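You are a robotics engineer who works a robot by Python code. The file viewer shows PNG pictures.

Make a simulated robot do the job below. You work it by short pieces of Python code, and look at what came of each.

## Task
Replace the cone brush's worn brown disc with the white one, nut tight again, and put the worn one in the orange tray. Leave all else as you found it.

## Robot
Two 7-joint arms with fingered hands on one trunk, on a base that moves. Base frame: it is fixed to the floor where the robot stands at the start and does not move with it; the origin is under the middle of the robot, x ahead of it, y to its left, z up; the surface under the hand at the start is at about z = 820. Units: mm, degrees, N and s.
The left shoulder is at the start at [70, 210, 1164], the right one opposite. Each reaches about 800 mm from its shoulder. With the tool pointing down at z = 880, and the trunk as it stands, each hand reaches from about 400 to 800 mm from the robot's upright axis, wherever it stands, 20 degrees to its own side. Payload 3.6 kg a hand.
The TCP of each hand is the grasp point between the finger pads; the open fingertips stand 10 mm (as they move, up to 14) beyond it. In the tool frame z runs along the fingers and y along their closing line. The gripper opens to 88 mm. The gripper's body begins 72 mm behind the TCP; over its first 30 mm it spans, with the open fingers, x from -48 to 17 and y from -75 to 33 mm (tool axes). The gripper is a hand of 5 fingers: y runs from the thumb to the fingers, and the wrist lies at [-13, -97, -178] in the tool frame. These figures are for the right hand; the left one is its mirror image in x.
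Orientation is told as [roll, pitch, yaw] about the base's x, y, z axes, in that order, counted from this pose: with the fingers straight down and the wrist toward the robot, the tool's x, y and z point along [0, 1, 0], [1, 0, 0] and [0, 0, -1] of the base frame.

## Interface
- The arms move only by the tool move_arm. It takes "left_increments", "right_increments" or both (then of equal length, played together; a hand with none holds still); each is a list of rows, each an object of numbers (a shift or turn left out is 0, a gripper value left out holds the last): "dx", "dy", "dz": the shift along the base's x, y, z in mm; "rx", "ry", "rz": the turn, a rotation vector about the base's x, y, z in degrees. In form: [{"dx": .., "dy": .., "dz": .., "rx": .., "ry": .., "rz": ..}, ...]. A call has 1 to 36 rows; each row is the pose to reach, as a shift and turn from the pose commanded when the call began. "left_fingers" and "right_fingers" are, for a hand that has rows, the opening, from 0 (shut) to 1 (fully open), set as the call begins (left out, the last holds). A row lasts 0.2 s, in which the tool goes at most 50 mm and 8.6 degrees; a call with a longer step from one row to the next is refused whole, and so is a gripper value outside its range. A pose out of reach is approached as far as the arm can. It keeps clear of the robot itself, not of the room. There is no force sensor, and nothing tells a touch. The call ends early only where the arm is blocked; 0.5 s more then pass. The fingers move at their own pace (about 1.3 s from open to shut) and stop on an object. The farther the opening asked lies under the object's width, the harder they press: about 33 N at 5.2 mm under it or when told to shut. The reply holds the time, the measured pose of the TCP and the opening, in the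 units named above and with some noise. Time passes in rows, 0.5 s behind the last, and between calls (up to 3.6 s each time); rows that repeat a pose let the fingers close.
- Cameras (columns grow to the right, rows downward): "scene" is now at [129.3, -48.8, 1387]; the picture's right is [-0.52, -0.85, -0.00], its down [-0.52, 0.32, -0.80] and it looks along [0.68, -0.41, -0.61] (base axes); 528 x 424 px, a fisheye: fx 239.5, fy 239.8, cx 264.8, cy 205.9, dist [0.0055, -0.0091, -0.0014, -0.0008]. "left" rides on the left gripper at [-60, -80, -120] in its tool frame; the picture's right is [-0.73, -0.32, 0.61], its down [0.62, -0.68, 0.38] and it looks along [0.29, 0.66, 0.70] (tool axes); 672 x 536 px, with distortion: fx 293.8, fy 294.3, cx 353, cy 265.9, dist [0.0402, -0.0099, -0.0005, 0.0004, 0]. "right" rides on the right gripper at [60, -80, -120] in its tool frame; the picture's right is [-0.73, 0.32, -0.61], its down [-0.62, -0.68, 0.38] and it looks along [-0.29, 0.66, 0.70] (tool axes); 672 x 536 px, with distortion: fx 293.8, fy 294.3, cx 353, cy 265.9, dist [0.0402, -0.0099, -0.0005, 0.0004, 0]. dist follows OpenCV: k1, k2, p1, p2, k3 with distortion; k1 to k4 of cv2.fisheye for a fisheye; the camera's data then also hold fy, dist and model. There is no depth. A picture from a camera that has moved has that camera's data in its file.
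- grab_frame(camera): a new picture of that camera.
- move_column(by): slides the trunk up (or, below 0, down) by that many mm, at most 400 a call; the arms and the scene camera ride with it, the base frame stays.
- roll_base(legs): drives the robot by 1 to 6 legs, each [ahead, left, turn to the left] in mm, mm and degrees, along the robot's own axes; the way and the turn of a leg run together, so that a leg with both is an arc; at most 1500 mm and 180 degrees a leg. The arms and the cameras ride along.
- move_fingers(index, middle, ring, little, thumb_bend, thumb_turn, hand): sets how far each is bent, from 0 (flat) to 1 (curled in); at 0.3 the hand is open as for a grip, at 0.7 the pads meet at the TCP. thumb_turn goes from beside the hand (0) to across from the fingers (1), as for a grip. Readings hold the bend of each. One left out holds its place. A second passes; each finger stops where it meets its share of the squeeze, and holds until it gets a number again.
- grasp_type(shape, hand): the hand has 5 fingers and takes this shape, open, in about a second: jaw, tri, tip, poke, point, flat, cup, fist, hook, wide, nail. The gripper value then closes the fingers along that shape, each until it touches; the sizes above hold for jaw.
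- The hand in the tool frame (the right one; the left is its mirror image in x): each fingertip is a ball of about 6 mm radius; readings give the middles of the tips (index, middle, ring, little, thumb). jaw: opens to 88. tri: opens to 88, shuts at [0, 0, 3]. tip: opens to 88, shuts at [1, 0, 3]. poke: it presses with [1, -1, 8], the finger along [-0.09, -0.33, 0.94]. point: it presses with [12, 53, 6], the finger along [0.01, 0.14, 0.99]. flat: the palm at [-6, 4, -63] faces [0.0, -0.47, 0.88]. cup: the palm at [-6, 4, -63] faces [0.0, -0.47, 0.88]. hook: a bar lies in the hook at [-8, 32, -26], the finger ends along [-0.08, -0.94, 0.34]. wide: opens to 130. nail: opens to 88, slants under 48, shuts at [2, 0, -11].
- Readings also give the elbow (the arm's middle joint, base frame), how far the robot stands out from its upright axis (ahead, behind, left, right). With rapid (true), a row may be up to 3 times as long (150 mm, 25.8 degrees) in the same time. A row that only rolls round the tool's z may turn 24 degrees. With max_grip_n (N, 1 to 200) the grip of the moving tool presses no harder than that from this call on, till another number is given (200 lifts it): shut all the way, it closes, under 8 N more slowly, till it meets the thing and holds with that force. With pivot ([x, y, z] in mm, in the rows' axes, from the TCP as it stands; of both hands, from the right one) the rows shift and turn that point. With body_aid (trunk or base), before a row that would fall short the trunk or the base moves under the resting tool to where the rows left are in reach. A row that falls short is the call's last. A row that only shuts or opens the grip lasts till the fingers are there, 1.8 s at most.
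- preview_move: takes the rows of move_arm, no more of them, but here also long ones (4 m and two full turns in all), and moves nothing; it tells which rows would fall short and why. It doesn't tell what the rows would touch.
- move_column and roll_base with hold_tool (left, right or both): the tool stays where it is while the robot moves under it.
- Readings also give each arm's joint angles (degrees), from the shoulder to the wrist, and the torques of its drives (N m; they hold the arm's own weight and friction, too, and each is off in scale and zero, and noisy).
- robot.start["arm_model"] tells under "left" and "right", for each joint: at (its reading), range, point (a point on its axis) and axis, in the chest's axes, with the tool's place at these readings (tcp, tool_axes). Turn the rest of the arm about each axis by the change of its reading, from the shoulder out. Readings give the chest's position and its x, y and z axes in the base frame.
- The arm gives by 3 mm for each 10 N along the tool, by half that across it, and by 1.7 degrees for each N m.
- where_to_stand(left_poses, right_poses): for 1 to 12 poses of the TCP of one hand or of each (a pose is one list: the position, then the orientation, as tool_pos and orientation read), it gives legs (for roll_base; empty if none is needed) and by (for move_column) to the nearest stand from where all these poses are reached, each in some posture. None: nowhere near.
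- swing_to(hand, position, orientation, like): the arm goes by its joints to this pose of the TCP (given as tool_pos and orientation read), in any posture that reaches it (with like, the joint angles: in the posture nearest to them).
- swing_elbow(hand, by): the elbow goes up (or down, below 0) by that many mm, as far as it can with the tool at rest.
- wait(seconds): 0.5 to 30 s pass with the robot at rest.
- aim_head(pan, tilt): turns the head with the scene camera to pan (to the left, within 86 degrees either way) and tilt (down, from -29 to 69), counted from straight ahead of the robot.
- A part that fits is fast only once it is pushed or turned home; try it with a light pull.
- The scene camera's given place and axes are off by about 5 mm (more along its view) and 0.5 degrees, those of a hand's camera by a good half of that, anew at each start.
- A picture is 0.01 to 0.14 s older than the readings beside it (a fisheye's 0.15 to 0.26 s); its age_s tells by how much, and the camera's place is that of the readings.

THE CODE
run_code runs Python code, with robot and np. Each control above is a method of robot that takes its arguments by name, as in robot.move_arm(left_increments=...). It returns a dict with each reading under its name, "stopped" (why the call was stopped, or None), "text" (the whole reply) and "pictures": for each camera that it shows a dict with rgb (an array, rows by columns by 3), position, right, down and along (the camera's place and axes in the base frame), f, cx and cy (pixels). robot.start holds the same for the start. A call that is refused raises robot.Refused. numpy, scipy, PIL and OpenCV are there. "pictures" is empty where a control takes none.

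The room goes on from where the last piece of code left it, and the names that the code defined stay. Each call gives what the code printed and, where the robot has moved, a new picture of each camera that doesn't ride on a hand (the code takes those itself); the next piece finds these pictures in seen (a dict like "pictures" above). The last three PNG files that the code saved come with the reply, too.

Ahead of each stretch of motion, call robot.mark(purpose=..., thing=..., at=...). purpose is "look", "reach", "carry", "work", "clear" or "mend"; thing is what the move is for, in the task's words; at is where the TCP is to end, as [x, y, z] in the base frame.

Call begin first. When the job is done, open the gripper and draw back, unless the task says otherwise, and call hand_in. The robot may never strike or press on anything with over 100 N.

Request:
begin()

```text
The code runs in /workdir/runs/start0.
t: 0.0
left_tool_pos: [571.5, -0.6, 1186.6]
left_orientation: [0.0, 0.1, 0.1]
left_opening: 87.7
left_shape: jaw
left_bend: [0.3, 0.3, 0.3, 0.3, 0.3, 0.97]
left_fingertips: [[-5.4, 48.9, 1.9], [9.4, 49.8, 3.7], [23.1, 49.7, 0.7], [35.8, 48.1, -16.1], [0.0, -49.7, 0.9]]
left_joint angles: [121.4, 15.6, -96.9, 81.3, 85.9, -80.8, 66.4]
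left_joint torques: [9.31, 1.99, 2.88, -2.11, -0.33, 0.51, 0.25]
left_elbow: [329.2, 265.0, 1315.3]
right_tool_pos: [355.2, -446.0, 1199.2]
right_orientation: [0.1, 0.2, 0.0]
right_opening: 87.7
right_shape: jaw
right_bend: [0.3, 0.3, 0.3, 0.3, 0.3, 0.97]
right_fingertips: [[5.1, 49.4, 2.6], [-9.0, 49.1, 2.4], [-22.7, 49.9, -0.7], [-36.2, 48.1, -15.4], [0.0, -50.0, 0.8]]
right_joint angles: [54.7, 113.3, -23.5, 114.0, 108.9, -77.4, 13.6]
right_joint torques: [1.87, 6.21, 4.75, -1.81, -0.02, 0.35, -0.01]
right_elbow: [-6.1, -499.6, 1250.3]
trunk travel left (down, up): [-700.0, 240.0]
robot x, y, heading: [-0.7, -0.0, -0.1]
stands out: [636.0, 267.0, 329.0, 567.0]
chest position: [2.6, -2.1, 1163.8]
chest axes: [[1.0, 0.0, -0.002], [0.0, 1.0, 0.0015], [0.002, -0.0015, 1.0]]
head pan, tilt: [-31.4, 37.1]
at 0 s; pictures: scene
```

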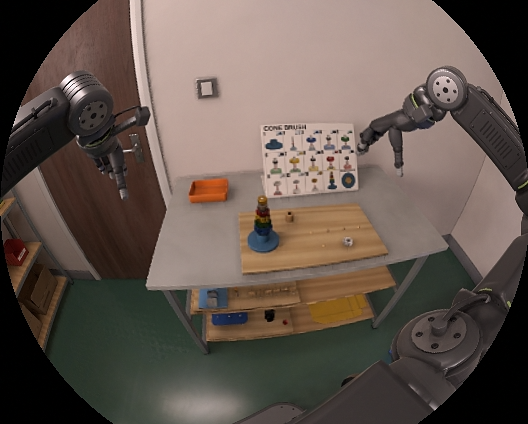

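```python
import numpy as np, cv2
from PIL import Image
print(robot.start.keys())
print({k:v for k,v in robot.start['pictures']['scene'].items() if k!='rgb'})
print(robot.start['arm_model'])
r=robot.grab_frame(camera='scene')
print(r.keys())
p=r['pictures']['scene']
im=Image.fromarray(p['rgb'])
im.crop((170,100,410,290)).resize((1440,1140),Image.LANCZOS).save('a.png')
for c in ['left','right']:
    r=robot.grab_frame(camera=c)
    Image.fromarray(r['pictures'][c]['rgb']).save(c+'.png')
    print({k:v for k,v in r['pictures'][c].items() if k!='rgb'})
```

```text
dict_keys(['stopped', 'text', 't', 'left_tool_pos', 'left_orientation', 'left_opening', 'left_shape', 'left_bend', 'left_fingertips', 'left_joint angles', 'left_joint torques', 'left_elbow', 'right_tool_pos', 'right_orientation', 'right_opening', 'right_shape', 'right_bend', 'right_fingertips', 'right_joint angles', 'right_joint torques', 'right_elbow', 'trunk travel left (down, up)', 'robot x, y, heading', 'stands out', 'chest position', 'chest axes', 'head pan, tilt', 'pictures', 'arm_model'])
{'position': array([ 129.3,  -48.8, 1387. ]), 'right': array([-5.207e-01, -8.537e-01, -2.000e-04]), 'down': array([-0.517 ,  0.3156, -0.7957]), 'along': array([ 0.6794, -0.4142, -0.6057]), 'f': 239.5, 'cx': 264.8, 'cy': 205.9, 'fy': 239.8, 'dist': array([ 0.0055, -0.0091, -0.0014, -0.0008]), 'model': 'fisheye', 'age_s': 0.197}
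{'left': {'at': [121.41, 15.61, -96.92, 81.35, 85.87, -80.84, 66.42], 'range': [[-66.0, 170.0], [-23.0, 147.0], [-147.0, 147.0], [2.0, 144.0], [-164.0, 164.0], [-81.0, 81.0], [-172.0, 172.0]], 'point': [[67.7, 144.1, 0.1], [67.7, 212.0, 0.0], [143.2, 236.9, 46.3], [328.0, 267.0, 155.4], [388.6, 194.6, 180.3], [470.0, 15.5, 202.8], [503.2, 15.4, 159.0]], 'axis': [[0.0, -1.0, 0.0015], [-0.5228, 0.0013, 0.8524], [-0.821, -0.2698, -0.5032], [0.4914, 0.1148, -0.8633], [-0.4109, 0.9046, -0.1136], [-0.7305, -0.4012, -0.5526], [-0.6039, 0.0018, 0.7971]], 'slides': [False, False, False, False, False, False, False], 'tcp': [567.3, 2.5, 25.3], 'tool_axes': [[0.0, 1.0, -0.0022], [1.0, 0.0, 0.0026], [0.0026, -0.0022, -1.0]]}, 'right': {'at': [54.72, 113.34, -23.53, 114.04, 108.87, -77.37, 13.59], 'range': [[-66.0, 170.0], [-23.0, 147.0], [-147.0, 147.0], [2.0, 144.0], [-164.0, 164.0], [-81.0, 81.0], [-172.0, 172.0]], 'point': [[67.7, -140.6, 0.5], [67.7, -208.5, 0.6], [37.9, -293.0, 21.7], [-7.6, -494.7, 86.7], [76.3, -499.5, 136.3], [252.2, -453.9, 215.2], [285.4, -454.0, 171.4]], 'axis': [[0.0, -1.0, 0.0015], [-0.5759, -0.0012, -0.8175], [-0.3239, -0.9178, 0.2296], [-0.4582, 0.3645, 0.8106], [0.8879, 0.2301, 0.3984], [0.1873, -0.9717, 0.1439], [0.6042, -0.0015, -0.7968]], 'slides': [False, False, False, False, False, False, False], 'tcp': [349.6, -441.7, 37.7], 'tool_axes': [[-0.0001, 1.0, -0.002], [1.0, 0.0001, 0.003], [0.003, -0.002, -1.0]]}}
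dict_keys(['stopped', 'text', 'taken', 'pictures'])
{'position': array([ 494.3,  -62.4, 1307.9]), 'right': array([-0.3241, -0.7251, -0.6076]), 'down': array([-0.6824,  0.6241, -0.3808]), 'along': array([ 0.6552,  0.2912, -0.697 ]), 'f': 293.8, 'cx': 353.0, 'cy': 265.9, 'fy': 294.3, 'dist': array([ 0.0402, -0.0099, -0.0005,  0.0004,  0.    ]), 'model': 'radial', 'age_s': 0.094}
{'position': array([ 275.9, -385. , 1318.7]), 'right': array([ 0.3232, -0.7264,  0.6066]), 'down': array([-0.681 , -0.6236, -0.3838]), 'along': array([ 0.6571, -0.289 , -0.6962]), 'f': 293.8, 'cx': 353.0, 'cy': 265.9, 'fy': 294.3, 'dist': array([ 0.0402, -0.0099, -0.0005,  0.0004,  0.    ]), 'model': 'radial', 'age_s': 0.093}
at 0 s; pictures: a.png, left.png, right.png
```

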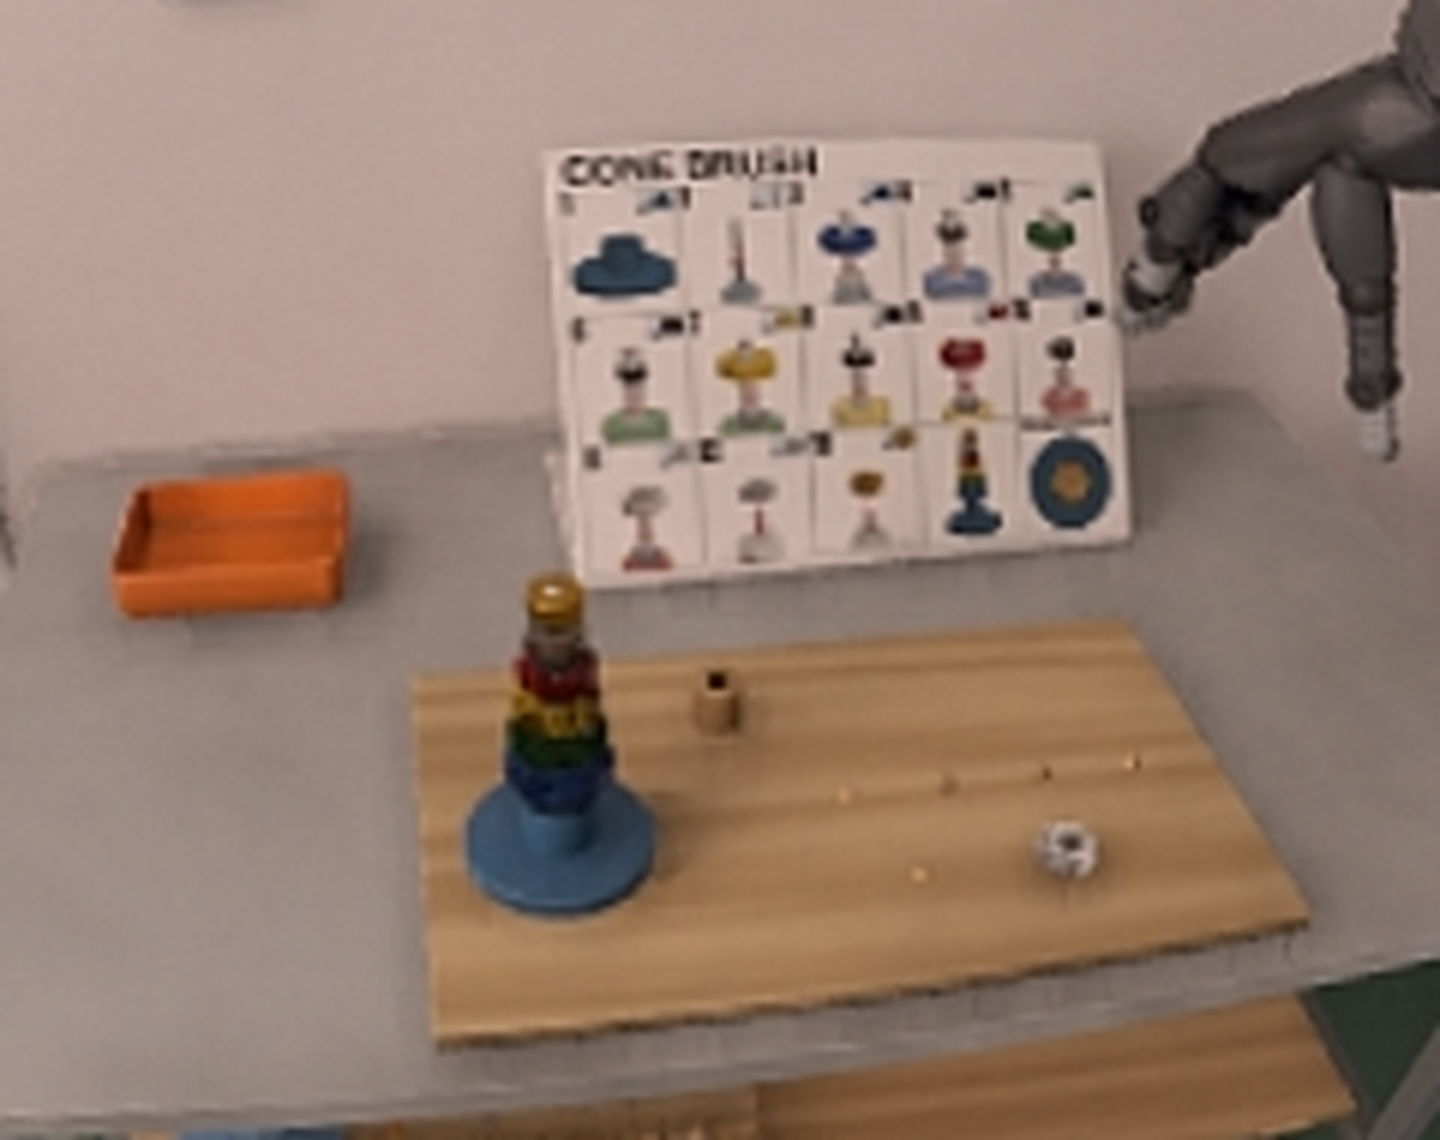

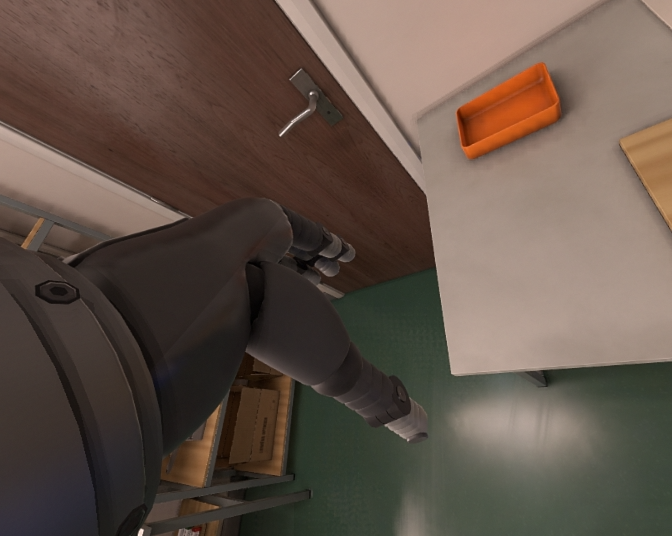

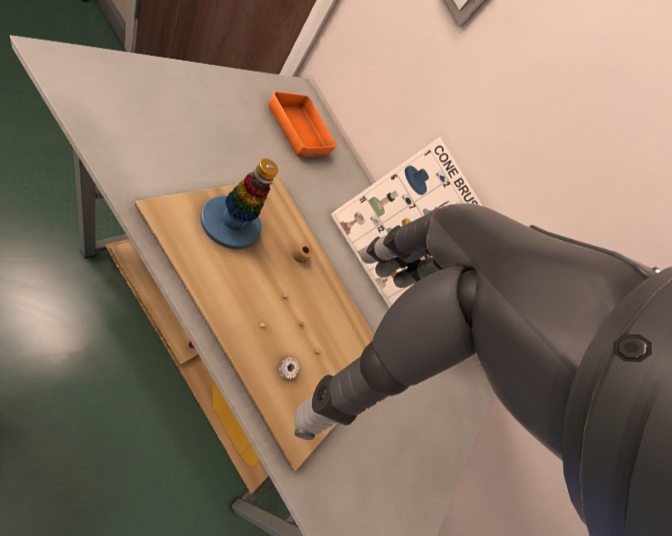

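```python
from scipy.spatial.transform import Rotation as Rot
def ray(p,u,v):
    K=np.array([[p['f'],0,p['cx']],[0,p['fy'],p['cy']],[0,0,1.]])
    pt=np.array([[[u,v]]],float)
    if p['model']=='fisheye': x=cv2.fisheye.undistortPoints(pt,K,np.array(p['dist'],float))[0,0]
    else: x=cv2.undistortPoints(pt,K,np.array(p['dist'],float))[0,0]
    d=x[0]*np.array(p['right'])+x[1]*np.array(p['down'])+np.array(p['along'])
    return np.array(p['position'],float),d/np.linalg.norm(d)
def proj(p,X):
    X=np.atleast_2d(np.array(X,float))-p['position']
    C=np.stack([X@p['right'],X@p['down'],X@p['along']],1)
    K=np.array([[p['f'],0,p['cx']],[0,p['fy'],p['cy']],[0,0,1.]])
    if p['model']=='fisheye': o=cv2.fisheye.projectPoints(C[None],np.zeros(3),np.zeros(3),K,np.array(p['dist'],float))[0]
    else: o=cv2.projectPoints(C,np.zeros(3),np.zeros(3),K,np.array(p['dist'],float))[0]
    return o.reshape(-1,2)
def atz(p,u,v,z):
    o,d=ray(p,u,v); return o+d*(z-o[2])/d[2]
def tri(*obs):
    A=np.zeros((3,3));b=np.zeros(3);rs=[]
    for p,u,v in obs:
        o,d=ray(p,u,v);M=np.eye(3)-np.outer(d,d);A+=M;b+=M@o;rs.append((o,M))
    X=np.linalg.solve(A,b)
    return X,[round(float(np.linalg.norm(M@(X-o))),1) for o,M in rs]
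def grab(c,n=4):
    ps=[robot.grab_frame(camera=c)['pictures'][c] for i in range(n)]
    p=dict(ps[-1]); p['rgb']=np.mean([q['rgb'].astype(float) for q in ps],0).round().astype(np.uint8)
    for k in ['position','right','down','along']: p[k]=np.mean([q[k] for q in ps],0)
    return p
def crop(p,box,s,name,grid=0,gamma=1.0):
    from PIL import ImageDraw
    a=p['rgb']
    if gamma!=1: a=(255*(a/255.)**gamma).astype(np.uint8)
    im=Image.fromarray(a).crop(box).resize(((box[2]-box[0])*s,(box[3]-box[1])*s),Image.BICUBIC)
    if grid:
        d=ImageDraw.Draw(im)
        for u in range((box[0]//grid+1)*grid,box[2],grid):
            x=(u-box[0]+.5)*s; d.line([(x,0),(x,8)],fill=(0,255,255)); d.text((x+2,8),str(u),fill=(0,255,255))
        for v in range((box[1]//grid+1)*grid,box[3],grid):
            y=(v-box[1]+.5)*s; d.line([(0,y),(8,y)],fill=(0,255,255)); d.text((10,y-4),str(v),fill=(0,255,255))
    im.save(name); return im
S0=grab('scene',8);R0=grab('right',8);L0=grab('left',8)
crop(R0,(180,140,340,400),5,'a.png',10)
crop(S0,(230,180,400,285),8,'b.png',10)
crop(S0,(255,115,370,205),12,'c.png',10)
```

```text
at 0 s; pictures: a.png, b.png, c.png
```

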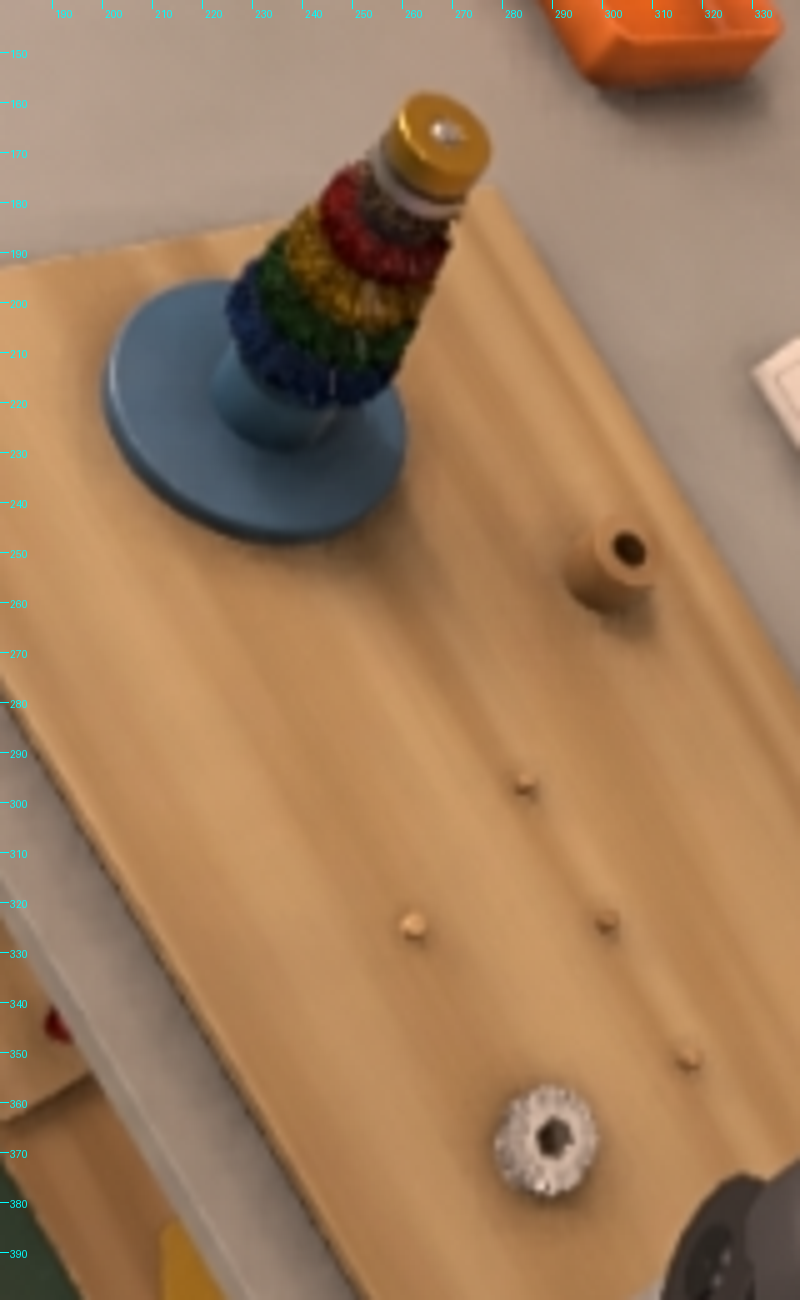

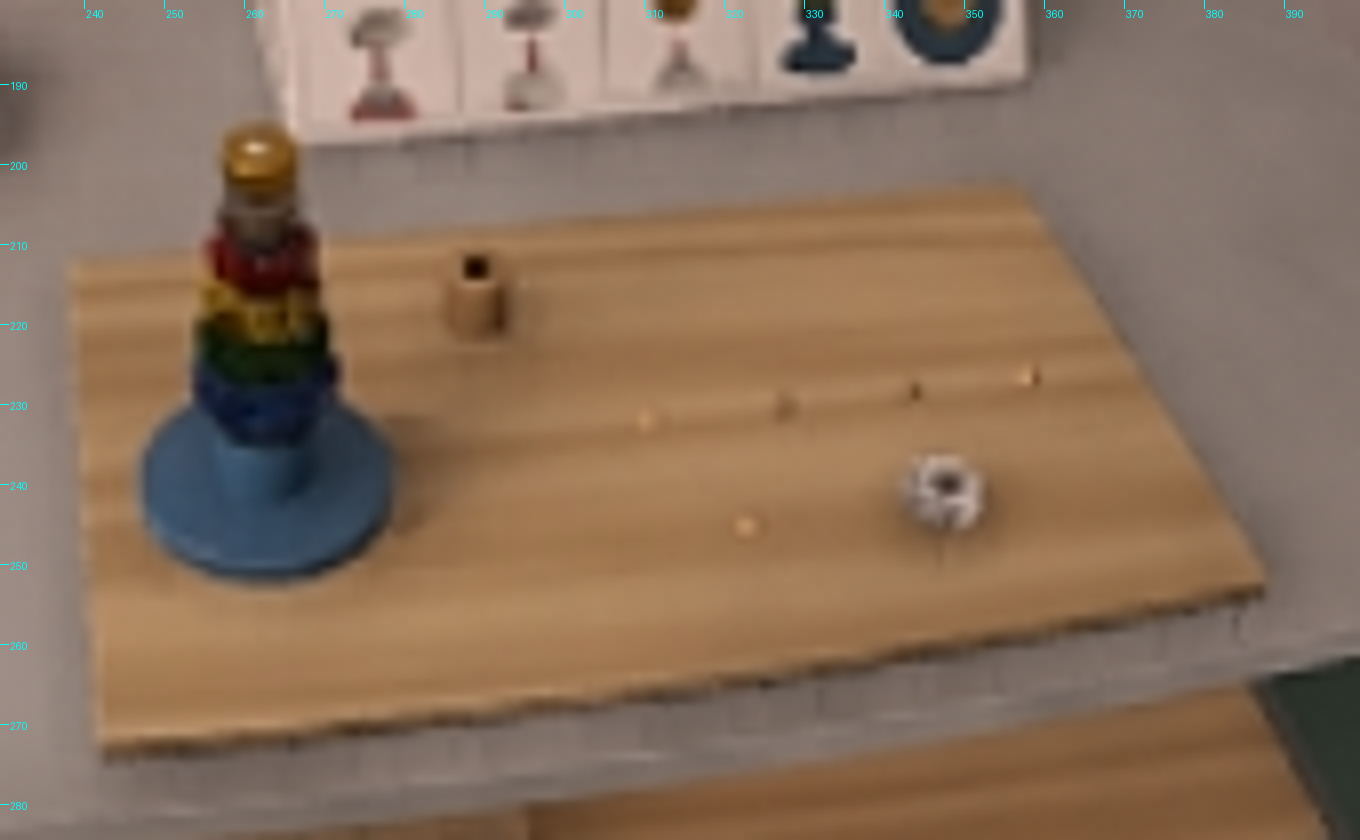

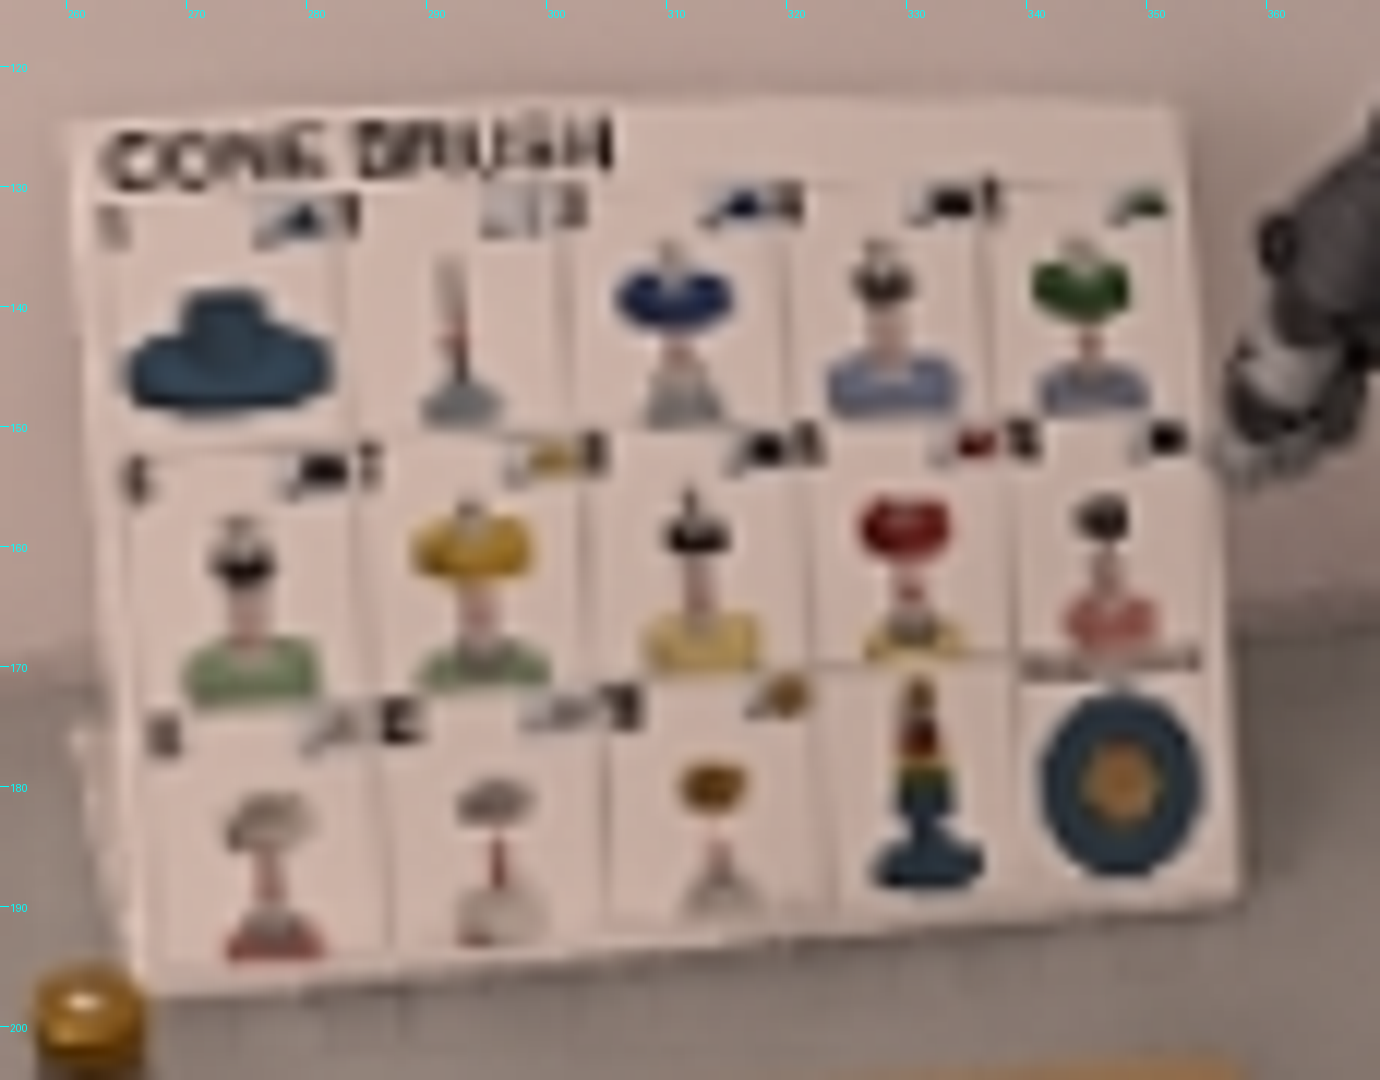

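```python
pts={'rodtop':((261.5,198),(268.8,165.8)),'holder':((289,212.7),(305.3,249)),'peg1':((310.3,232),(284.5,296.5)),'peg2':((327.5,230),(301,324)),'peg3':((343.5,228),(317,351)),'peg5':((322.5,245),(262.3,324.5)),'white':((347.8,240),(290,366.7)),
'boardFL':((242,273),(135.5,201.5)),'boardFR':((387.5,252.8),(296,469)),'boardBL':((238,212),(278,177)),'tableFL':((146,287),(11,36))}
for k,(a,b) in pts.items():
    X,e=tri((S0,*a),(R0,*b)); print(k,X.round(1),e)
crop(R0,(235,150,295,210),16,'a.png',5,gamma=.7)
crop(R0,(260,340,320,400),16,'b.png',5)
crop(S0,(0,0,528,424),3,'c.png',20)
```

```text
rodtop [ 614.5 -330.4  995.4] [6.2, 6.2]
holder [ 654.8 -466.6  855.3] [5.7, 5.7]
peg1 [ 557.7 -489.7  825.5] [5.1, 5.1]
peg2 [ 528.6 -543.2  830.8] [5.4, 5.4]
peg3 [ 500.2 -593.8  836.9] [5.8, 5.8]
peg5 [ 487.5 -483.6  825.7] [5.6, 5.6]
white [ 448.  -560.1  839.5] [6.3, 6.3]
boardFL [ 536.  -211.6  818. ] [8.8, 8.8]
boardFR [ 332.9 -657.   815. ] [6.0, 6.0]
boardBL [ 793.3 -330.4  821.9] [6.5, 6.5]
tableFL [641.9  76.  803.2] [13.0, 13.0]
at 0 s; pictures: a.png, b.png, c.png
```

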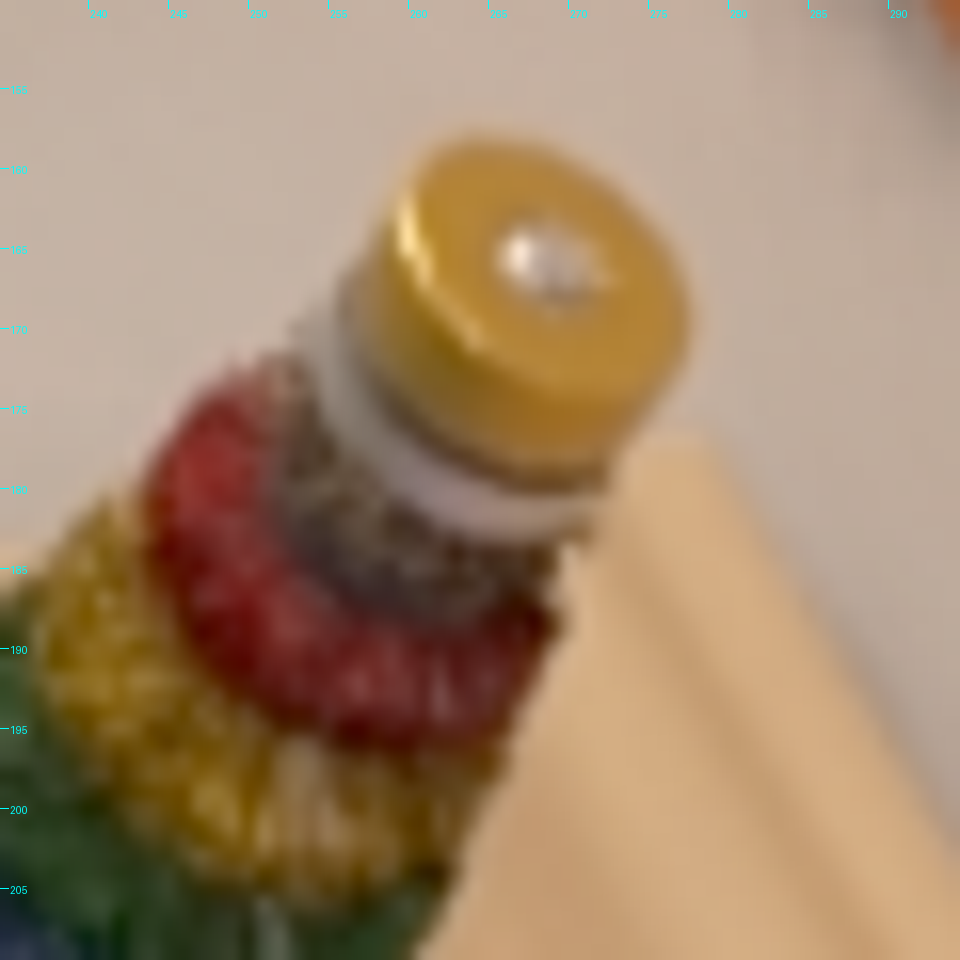

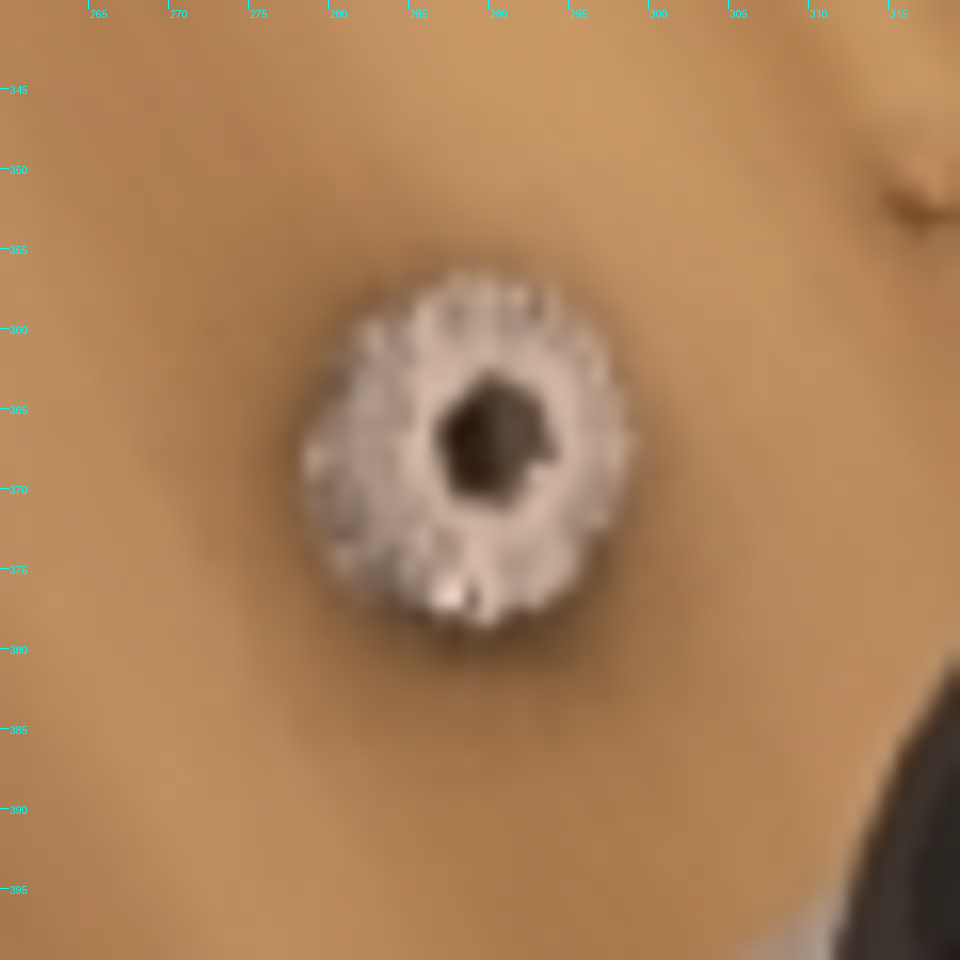

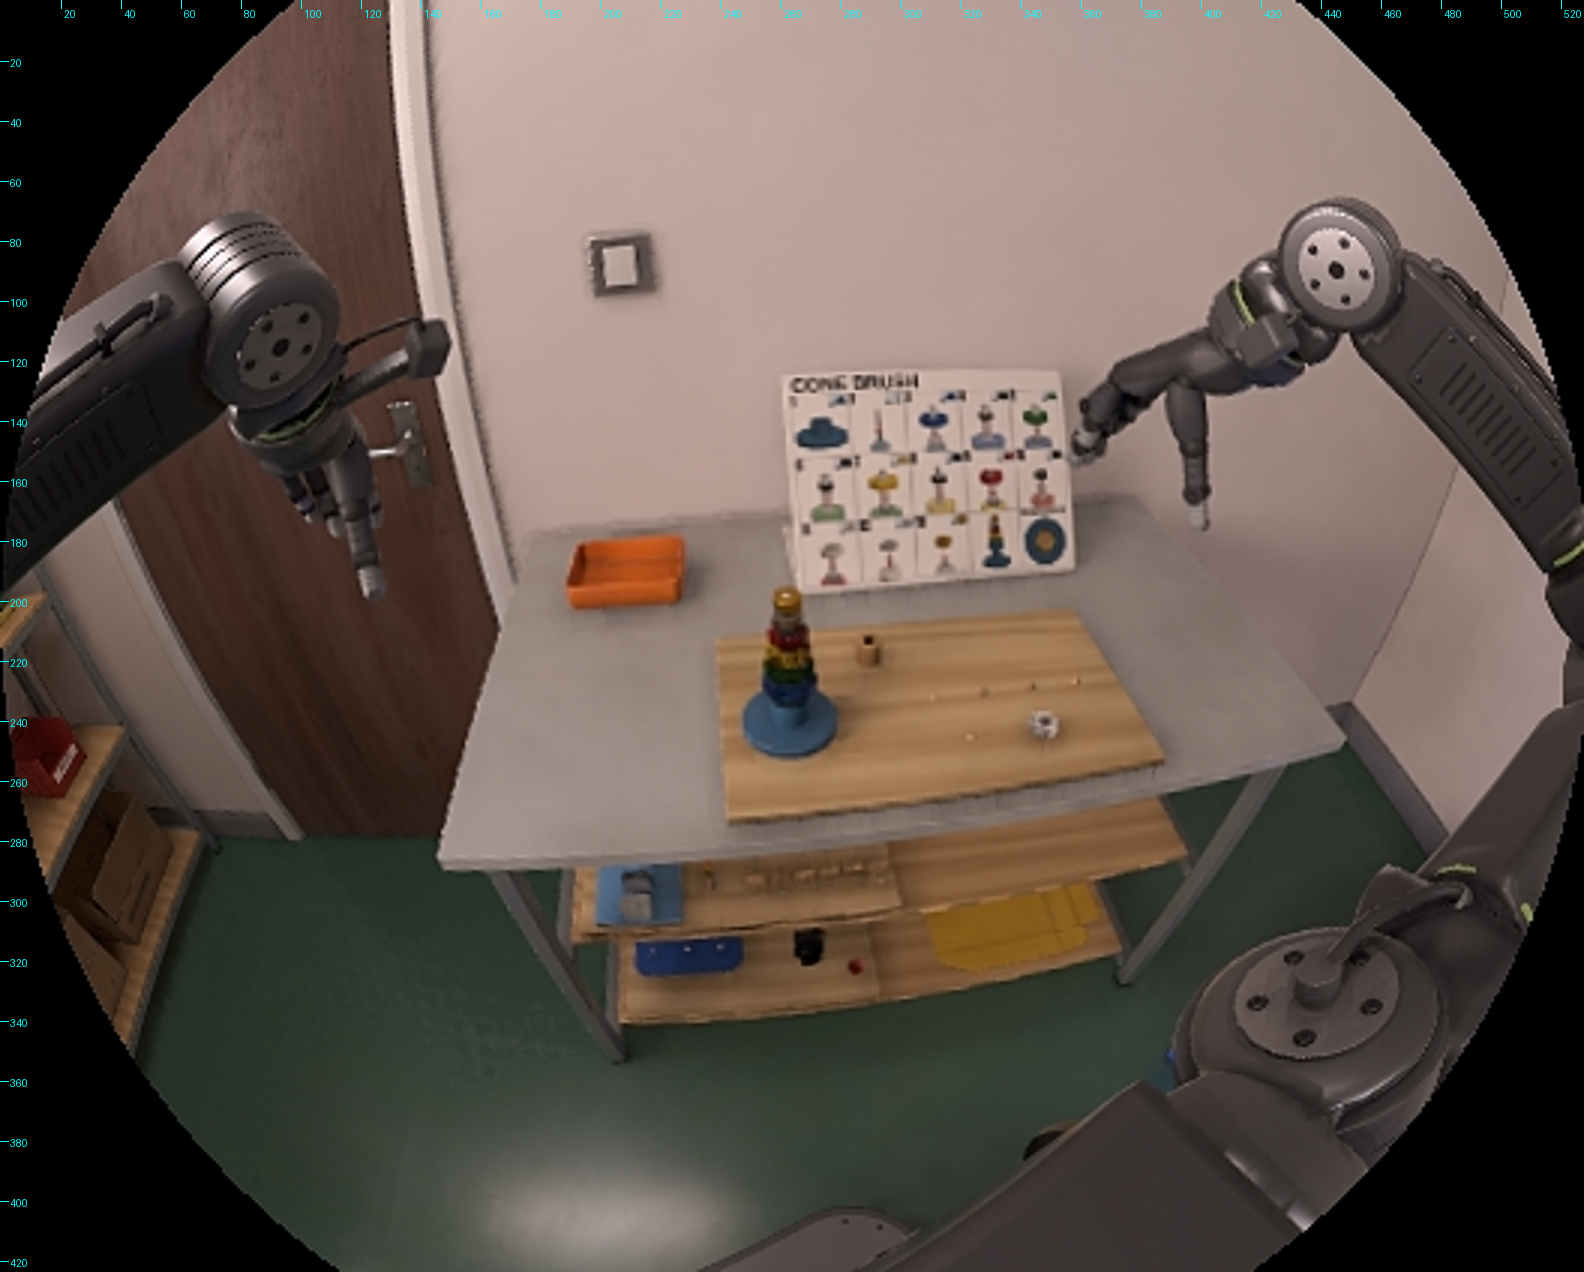

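```python
AM=robot.start['arm_model']
def fk(h,q,full=False):
    m=AM[h];R=np.eye(3);t=np.zeros(3);P=[];A=[]
    for i in range(7):
        a=np.array(m['axis'][i]);a=a/np.linalg.norm(a);p=np.array(m['point'][i])
        P.append(R@p+t);A.append(R@a)
        Ri=Rot.from_rotvec(a*np.radians(q[i]-m['at'][i])).as_matrix()
        t=R@(p-Ri@p)+t;R=R@Ri
    T=R@np.array(m['tool_axes']).T;x=R@np.array(m['tcp'])+t
    return (x,T,np.array(P),np.array(A)) if full else (x,T)
R00=np.array([[0,1,0],[1,0,0],[0,0,-1.]]).T
def ori2R(o): return Rot.from_euler('xyz',o,degrees=True).as_matrix()@R00
def R2ori(R): return Rot.from_matrix(R@R00.T).as_euler('xyz',degrees=True)
from scipy.optimize import least_squares
def ik(h,x,T,q0,margin=3):
    rg=np.array(AM[h]['range']);lo=rg[:,0]+margin;hi=rg[:,1]-margin
    q0=np.clip(q0,lo+.01,hi-.01)
    def f(q):
        xx,TT=fk(h,q)
        return np.r_[xx-x,200*Rot.from_matrix(TT@T.T).as_rotvec(),0.01*(q-q0)]
    def J(q):
        xx,TT,P,A=fk(h,q,True)
        return np.vstack([np.cross(A,xx-P).T*np.pi/180,200*A.T*np.pi/180,0.01*np.eye(7)])
    s=least_squares(f,q0,J,bounds=(lo,hi),max_nfev=60)
    return s.x,np.linalg.norm(s.fun[:6])
for h in ['left','right']: print(fk(h,robot.start[h+'_joint angles'])[0])
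tc=[tri((S0,189,201),(L0,469,160)),tri((S0,227,179),(L0,543,64))]
print('tray',tc)
print('tray z=850',[atz(S0,*uv,850).round() for uv in [(189,194),(225,192),(227,179),(193,181)]])
print('L tray',[atz(L0,*uv,850).round() for uv in [(462,148),(560,100),(543,64),(457,109)]])
print('table',[atz(S0,*uv,820).round() for uv in [(146,286),(448,246),(378,165),(174,178)]],atz(L0,451,374,820),atz(R0,11,36,820))
print('chart',[atz(S0,*uv,822).round() for uv in [(265,197),(358,190)]])
for dist in [480,540,600]:
  for lat in [-100,0]:
    for zc in [-170,-270,-370]:
        out=[]
        for sgn in [1,-1]:
            q=np.array([40,40,-20,80,60,-40,0.]);yaw=30
            q,e=ik('right',np.array([dist,lat,zc]),ori2R([0,0,yaw]),q)
            while e<1.5 and abs(yaw)<260:
                yaw+=10*sgn;q,e=ik('right',np.array([dist,lat,zc]),ori2R([0,0,yaw]),q)
            out.append(yaw-10*sgn)
        print(dist,lat,zc,out)
```

```text
[567.40267423   2.30558863  25.42632803]
[ 349.68696103 -441.61719033   37.73495754]
tray [(array([ 971.69742831, -190.97033104,  812.15629954]), [4.0, 4.0]), (array([1001.30265739, -384.62680176,  843.1061774 ]), [4.2, 4.2])]
tray z=850 [array([ 963., -192.,  850.]), array([ 895., -327.,  850.]), array([ 985., -376.,  850.]), array([1055., -238.,  850.])]
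L tray [array([ 975., -194.,  850.]), array([ 903., -340.,  850.]), array([ 997., -385.,  850.]), array([1076., -249.,  850.])]
table [array([614.,  68., 820.]), array([ 175., -910.,  820.]), array([  757., -1181.,   820.]), array([1191., -173.,  820.])] [635.33420578  68.85655267 820.        ] [645.50000952  69.95541158 820.        ]
chart [array([ 814., -467.,  822.]), array([ 645., -857.,  822.])]
480 -100 -170 [140, -80]
480 -100 -270 [160, -90]
480 -100 -370 [170, -100]
480 0 -170 [140, -80]
480 0 -270 [150, -80]
480 0 -370 [160, -80]
540 -100 -170 [120, -70]
540 -100 -270 [130, -80]
540 -100 -370 [130, -90]
540 0 -170 [120, -70]
540 0 -270 [130, -70]
540 0 -370 [130, -70]
600 -100 -170 [100, -70]
600 -100 -270 [110, -70]
600 -100 -370 [100, -30]
600 0 -170 [100, -60]
600 0 -270 [110, -60]
600 0 -370 [90, -20]
at 0 s; pictures: none, as the robot has not moved
```

```python
n=np.array([np.cos(np.radians(-24.5)),np.sin(np.radians(-24.5)),0]);l=np.array([-n[1],n[0],0])
def nl(X): return np.array([X@n,X@l,X[2]]).round()
for uv in [(285,402),(305,408),(240,420),(350,378),(390,350)]:
    print(uv,[atz(S0,*uv,z).round() for z in (100,200,300,400)])
print('legs',[nl(atz(S0,*uv,0)) for uv in [(207,353),(374,328)]])
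print('edge',[nl(atz(S0,*uv,820)) for uv in [(146,286),(448,246),(300,277)]])
print(robot.where_to_stand(right_poses=[[615,-330,990,0,0,-70],[615,-330,990,0,0,80],[448,-560,840,0,0,-10]],left_poses=[[615,-330,850,0,-45,-100],[615,-330,970,0,0,-60],[960,-280,850,0,-30,-25]])['text'])
crop(S0,(200,320,440,424),6,'a.png',10,gamma=.6)
```

```text
(285, 402) [array([ 189., -199.,  100.]), array([ 184., -187.,  200.]), array([ 179., -176.,  300.]), array([ 175., -164.,  400.])]
(305, 408) [array([ 105., -260.,  100.]), array([ 107., -243.,  200.]), array([ 109., -227.,  300.]), array([ 110., -211.,  400.])]
(240, 420) [array([215.,  36., 100.]), array([208.,  30., 200.]), array([201.,  23., 300.]), array([195.,  16., 400.])]
(350, 378) [array([  93., -541.,  100.]), array([  96., -503.,  200.]), array([  99., -465.,  300.]), array([ 101., -427.,  400.])]
(390, 350) [array([  56., -833.,  100.]), array([  62., -772.,  200.]), array([  67., -712.,  300.]), array([  73., -651.,  400.])]
legs [array([598., 290.,   0.]), array([ 597., -743.,    0.])]
edge [array([531., 317., 820.]), array([ 537., -756.,  820.]), array([ 529., -140.,  820.])]
legs: [[300.0, -75.0, 0.0], [0.0, 0.0, -30.0]]
by: 0.0
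at 0 s; pictures: scene, a.png
```

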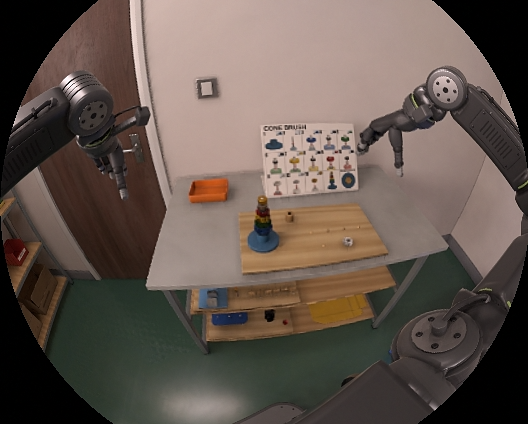

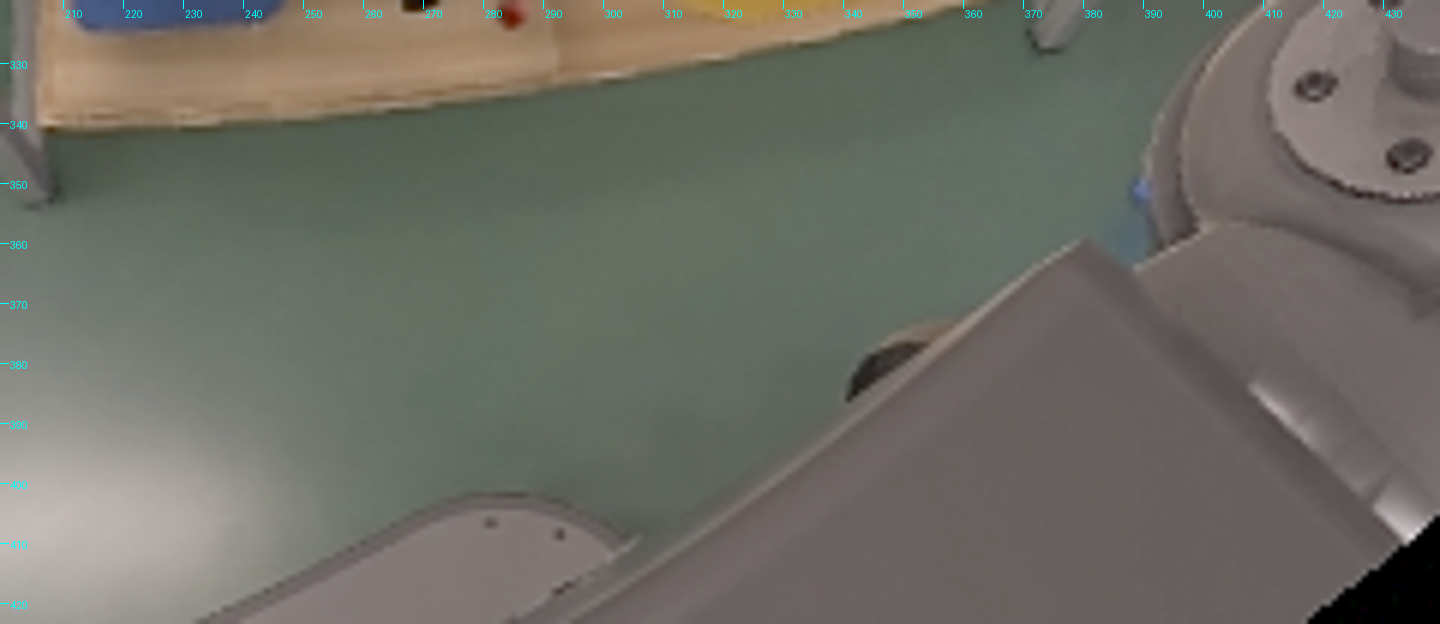

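```python
d=215*n-10*l
th=np.radians(-24.5)
leg=Rot.from_rotvec([0,0,-th/2]).apply(d)/(np.sin(th/2)/(th/2))
robot.mark(purpose='reach',thing='cone brush',at=[round(v) for v in (Rot.from_rotvec([0,0,th]).apply([355,-446,1199])+d)])
r=robot.roll_base(legs=[[round(leg[0]),round(leg[1]),-24.5]])
print(r['text'])
r=robot.aim_head(pan=-10,tilt=48)
print(r['text'])
S1=grab('scene',8);R1=grab('right',8);L1=grab('left',8)
Image.fromarray(R1['rgb']).save('a.png');Image.fromarray(L1['rgb']).save('b.png')
crop(S1,(150,100,420,320),5,'c.png',10)
```

```text
t: 2.5
left_tool_pos: [710.8, -336.4, 1185.5]
left_orientation: [0.0, 0.1, -24.4]
left_opening: 87.7
left_shape: jaw
left_bend: [0.3, 0.3, 0.3, 0.3, 0.3, 0.97]
left_fingertips: [[-5.4, 48.9, 1.9], [9.4, 49.8, 3.7], [23.1, 49.7, 0.7], [35.8, 48.1, -16.1], [0.0, -49.7, 0.9]]
left_joint angles: [121.4, 15.6, -96.9, 81.4, 85.9, -80.9, 66.4]
left_joint torques: [9.03, 0.46, 2.63, -2.17, -0.34, 0.54, 0.17]
left_elbow: [604.0, 4.9, 1320.0]
right_tool_pos: [329.0, -649.2, 1199.5]
right_orientation: [0.2, 0.1, -24.4]
right_opening: 87.7
right_shape: jaw
right_bend: [0.3, 0.3, 0.3, 0.3, 0.3, 0.97]
right_fingertips: [[5.1, 49.4, 2.6], [-9.0, 49.1, 2.4], [-22.7, 49.9, -0.7], [-36.2, 48.1, -15.4], [0.0, -50.0, 0.8]]
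right_joint angles: [54.8, 113.4, -23.6, 114.0, 109.0, -77.4, 13.5]
right_joint torques: [1.03, 5.5, 4.62, -2.11, -0.12, 0.39, -0.04]
right_elbow: [-18.0, -545.7, 1250.1]
trunk travel left (down, up): [-700.0, 240.0]
robot x, y, heading: [194.4, -97.0, -24.5]
stands out: [635.0, 267.0, 330.0, 566.0]
chest position: [193.6, -99.2, 1163.5]
chest axes: [[0.9097, -0.4153, -0.0014], [0.4153, 0.9097, 0.0011], [0.0009, -0.0016, 1.0]]
head pan, tilt: [-31.4, 37.1]
t: 3.8
left_tool_pos: [712.3, -337.0, 1187.5]
left_orientation: [0.0, 0.1, -24.4]
left_opening: 87.7
left_shape: jaw
left_bend: [0.3, 0.3, 0.3, 0.3, 0.3, 0.97]
left_fingertips: [[-5.4, 48.9, 1.9], [9.4, 49.8, 3.7], [23.1, 49.7, 0.7], [35.8, 48.1, -16.1], [0.0, -49.7, 0.9]]
left_joint angles: [121.4, 15.5, -96.9, 81.3, 85.9, -80.9, 66.4]
left_joint torques: [9.72, 1.83, 2.96, -2.23, -0.34, 0.54, 0.24]
left_elbow: [605.9, 5.6, 1318.1]
right_tool_pos: [330.1, -650.3, 1199.9]
right_orientation: [0.2, 0.1, -24.4]
right_opening: 87.7
right_shape: jaw
right_bend: [0.3, 0.3, 0.3, 0.3, 0.3, 0.97]
right_fingertips: [[5.1, 49.4, 2.6], [-9.0, 49.1, 2.4], [-22.7, 49.9, -0.7], [-36.2, 48.1, -15.4], [0.0, -50.0, 0.8]]
right_joint angles: [54.8, 113.4, -23.6, 114.0, 109.0, -77.4, 13.5]
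right_joint torques: [1.42, 6.1, 4.79, -1.77, -0.02, 0.35, 0.01]
right_elbow: [-18.0, -545.7, 1250.1]
trunk travel left (down, up): [-700.0, 240.0]
robot x, y, heading: [194.4, -97.0, -24.5]
stands out: [636.0, 267.0, 329.0, 567.0]
chest position: [193.6, -100.5, 1164.1]
chest axes: [[0.9097, -0.4153, -0.002], [0.4153, 0.9097, 0.0015], [0.0012, -0.0022, 1.0]]
head pan, tilt: [-10.1, 47.9]
at 4 s; pictures: scene, a.png, b.png, c.png
```

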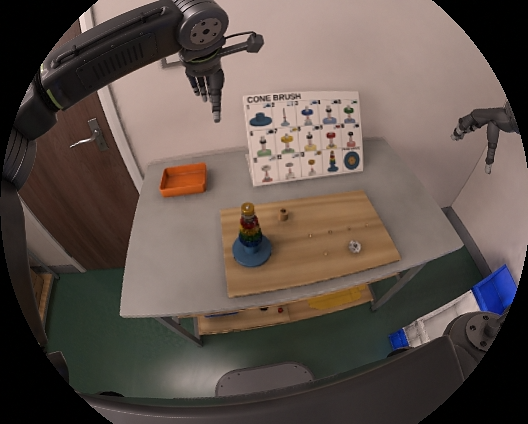

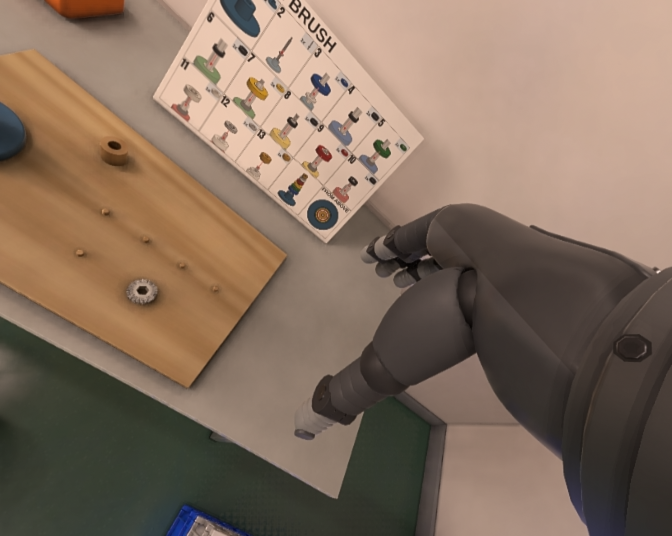

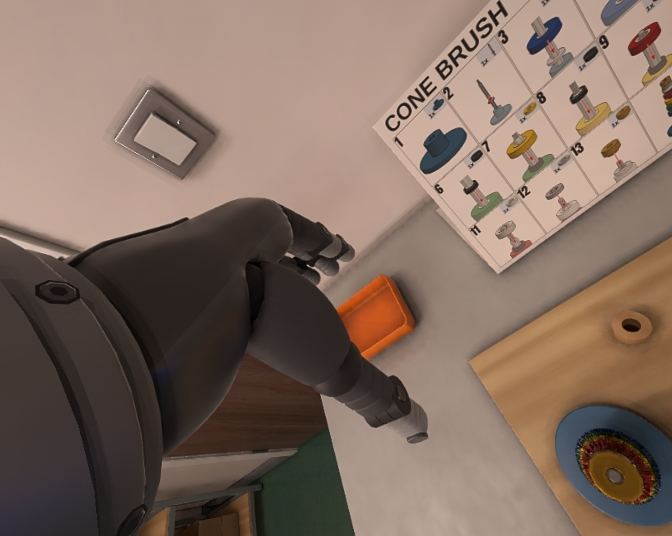

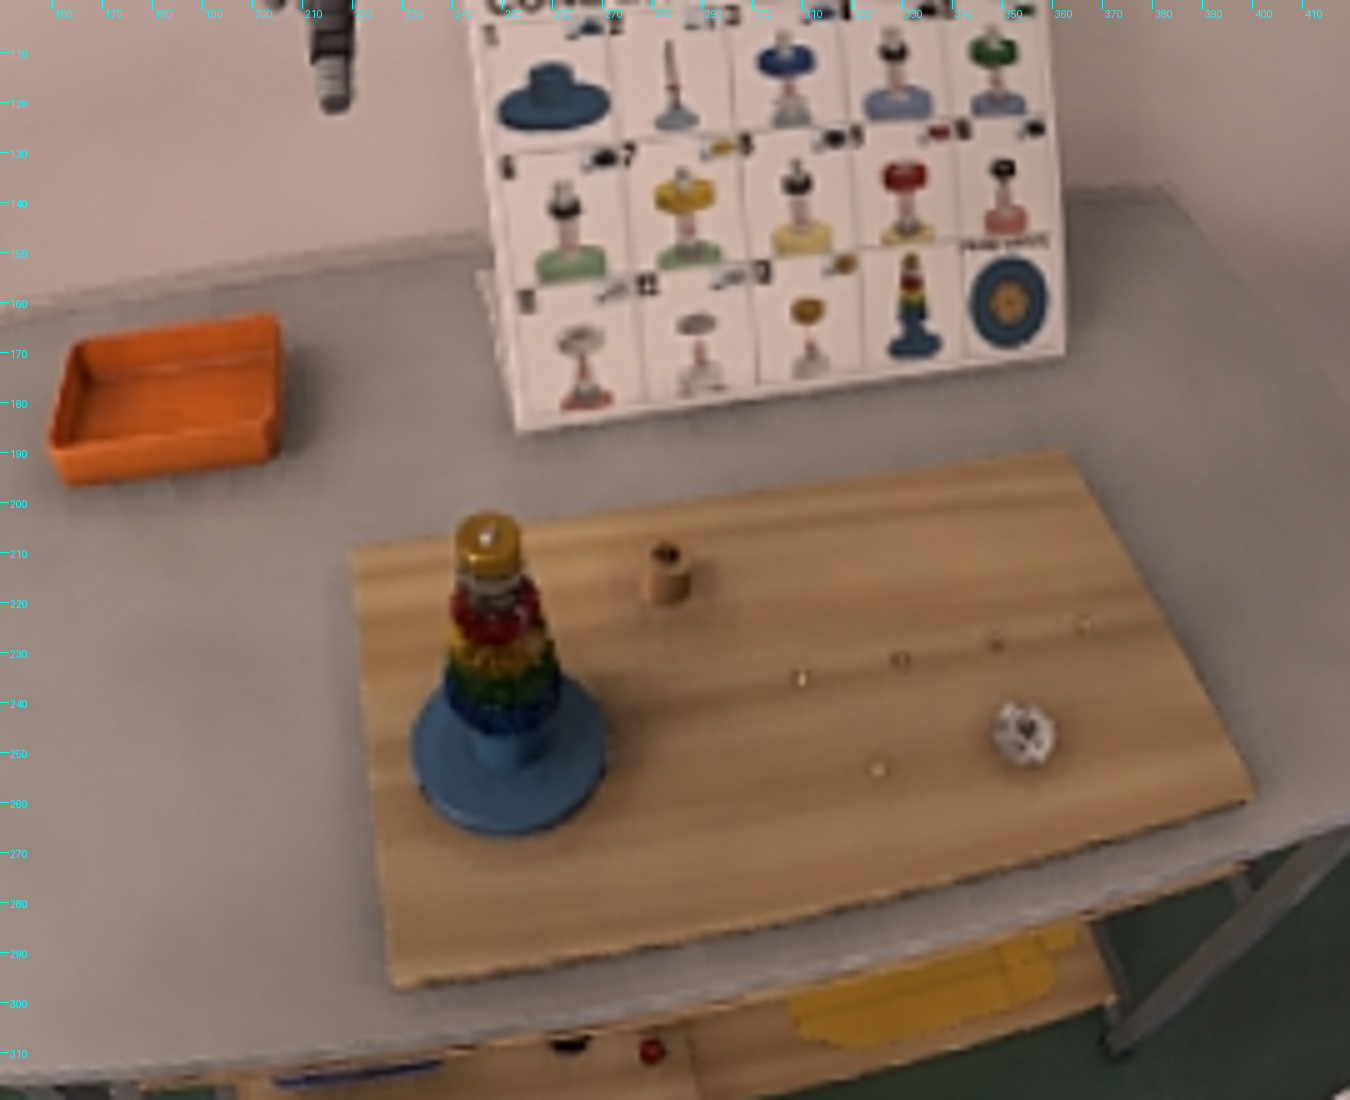

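```python
crop(L1,(370,0,672,280),5,'a.png',20)
crop(L1,(540,296,672,536),6,'b.png',10,gamma=.8)
crop(R1,(60,120,240,320),7,'c.png',10)
```

```text
at 4 s; pictures: a.png, b.png, c.png
```

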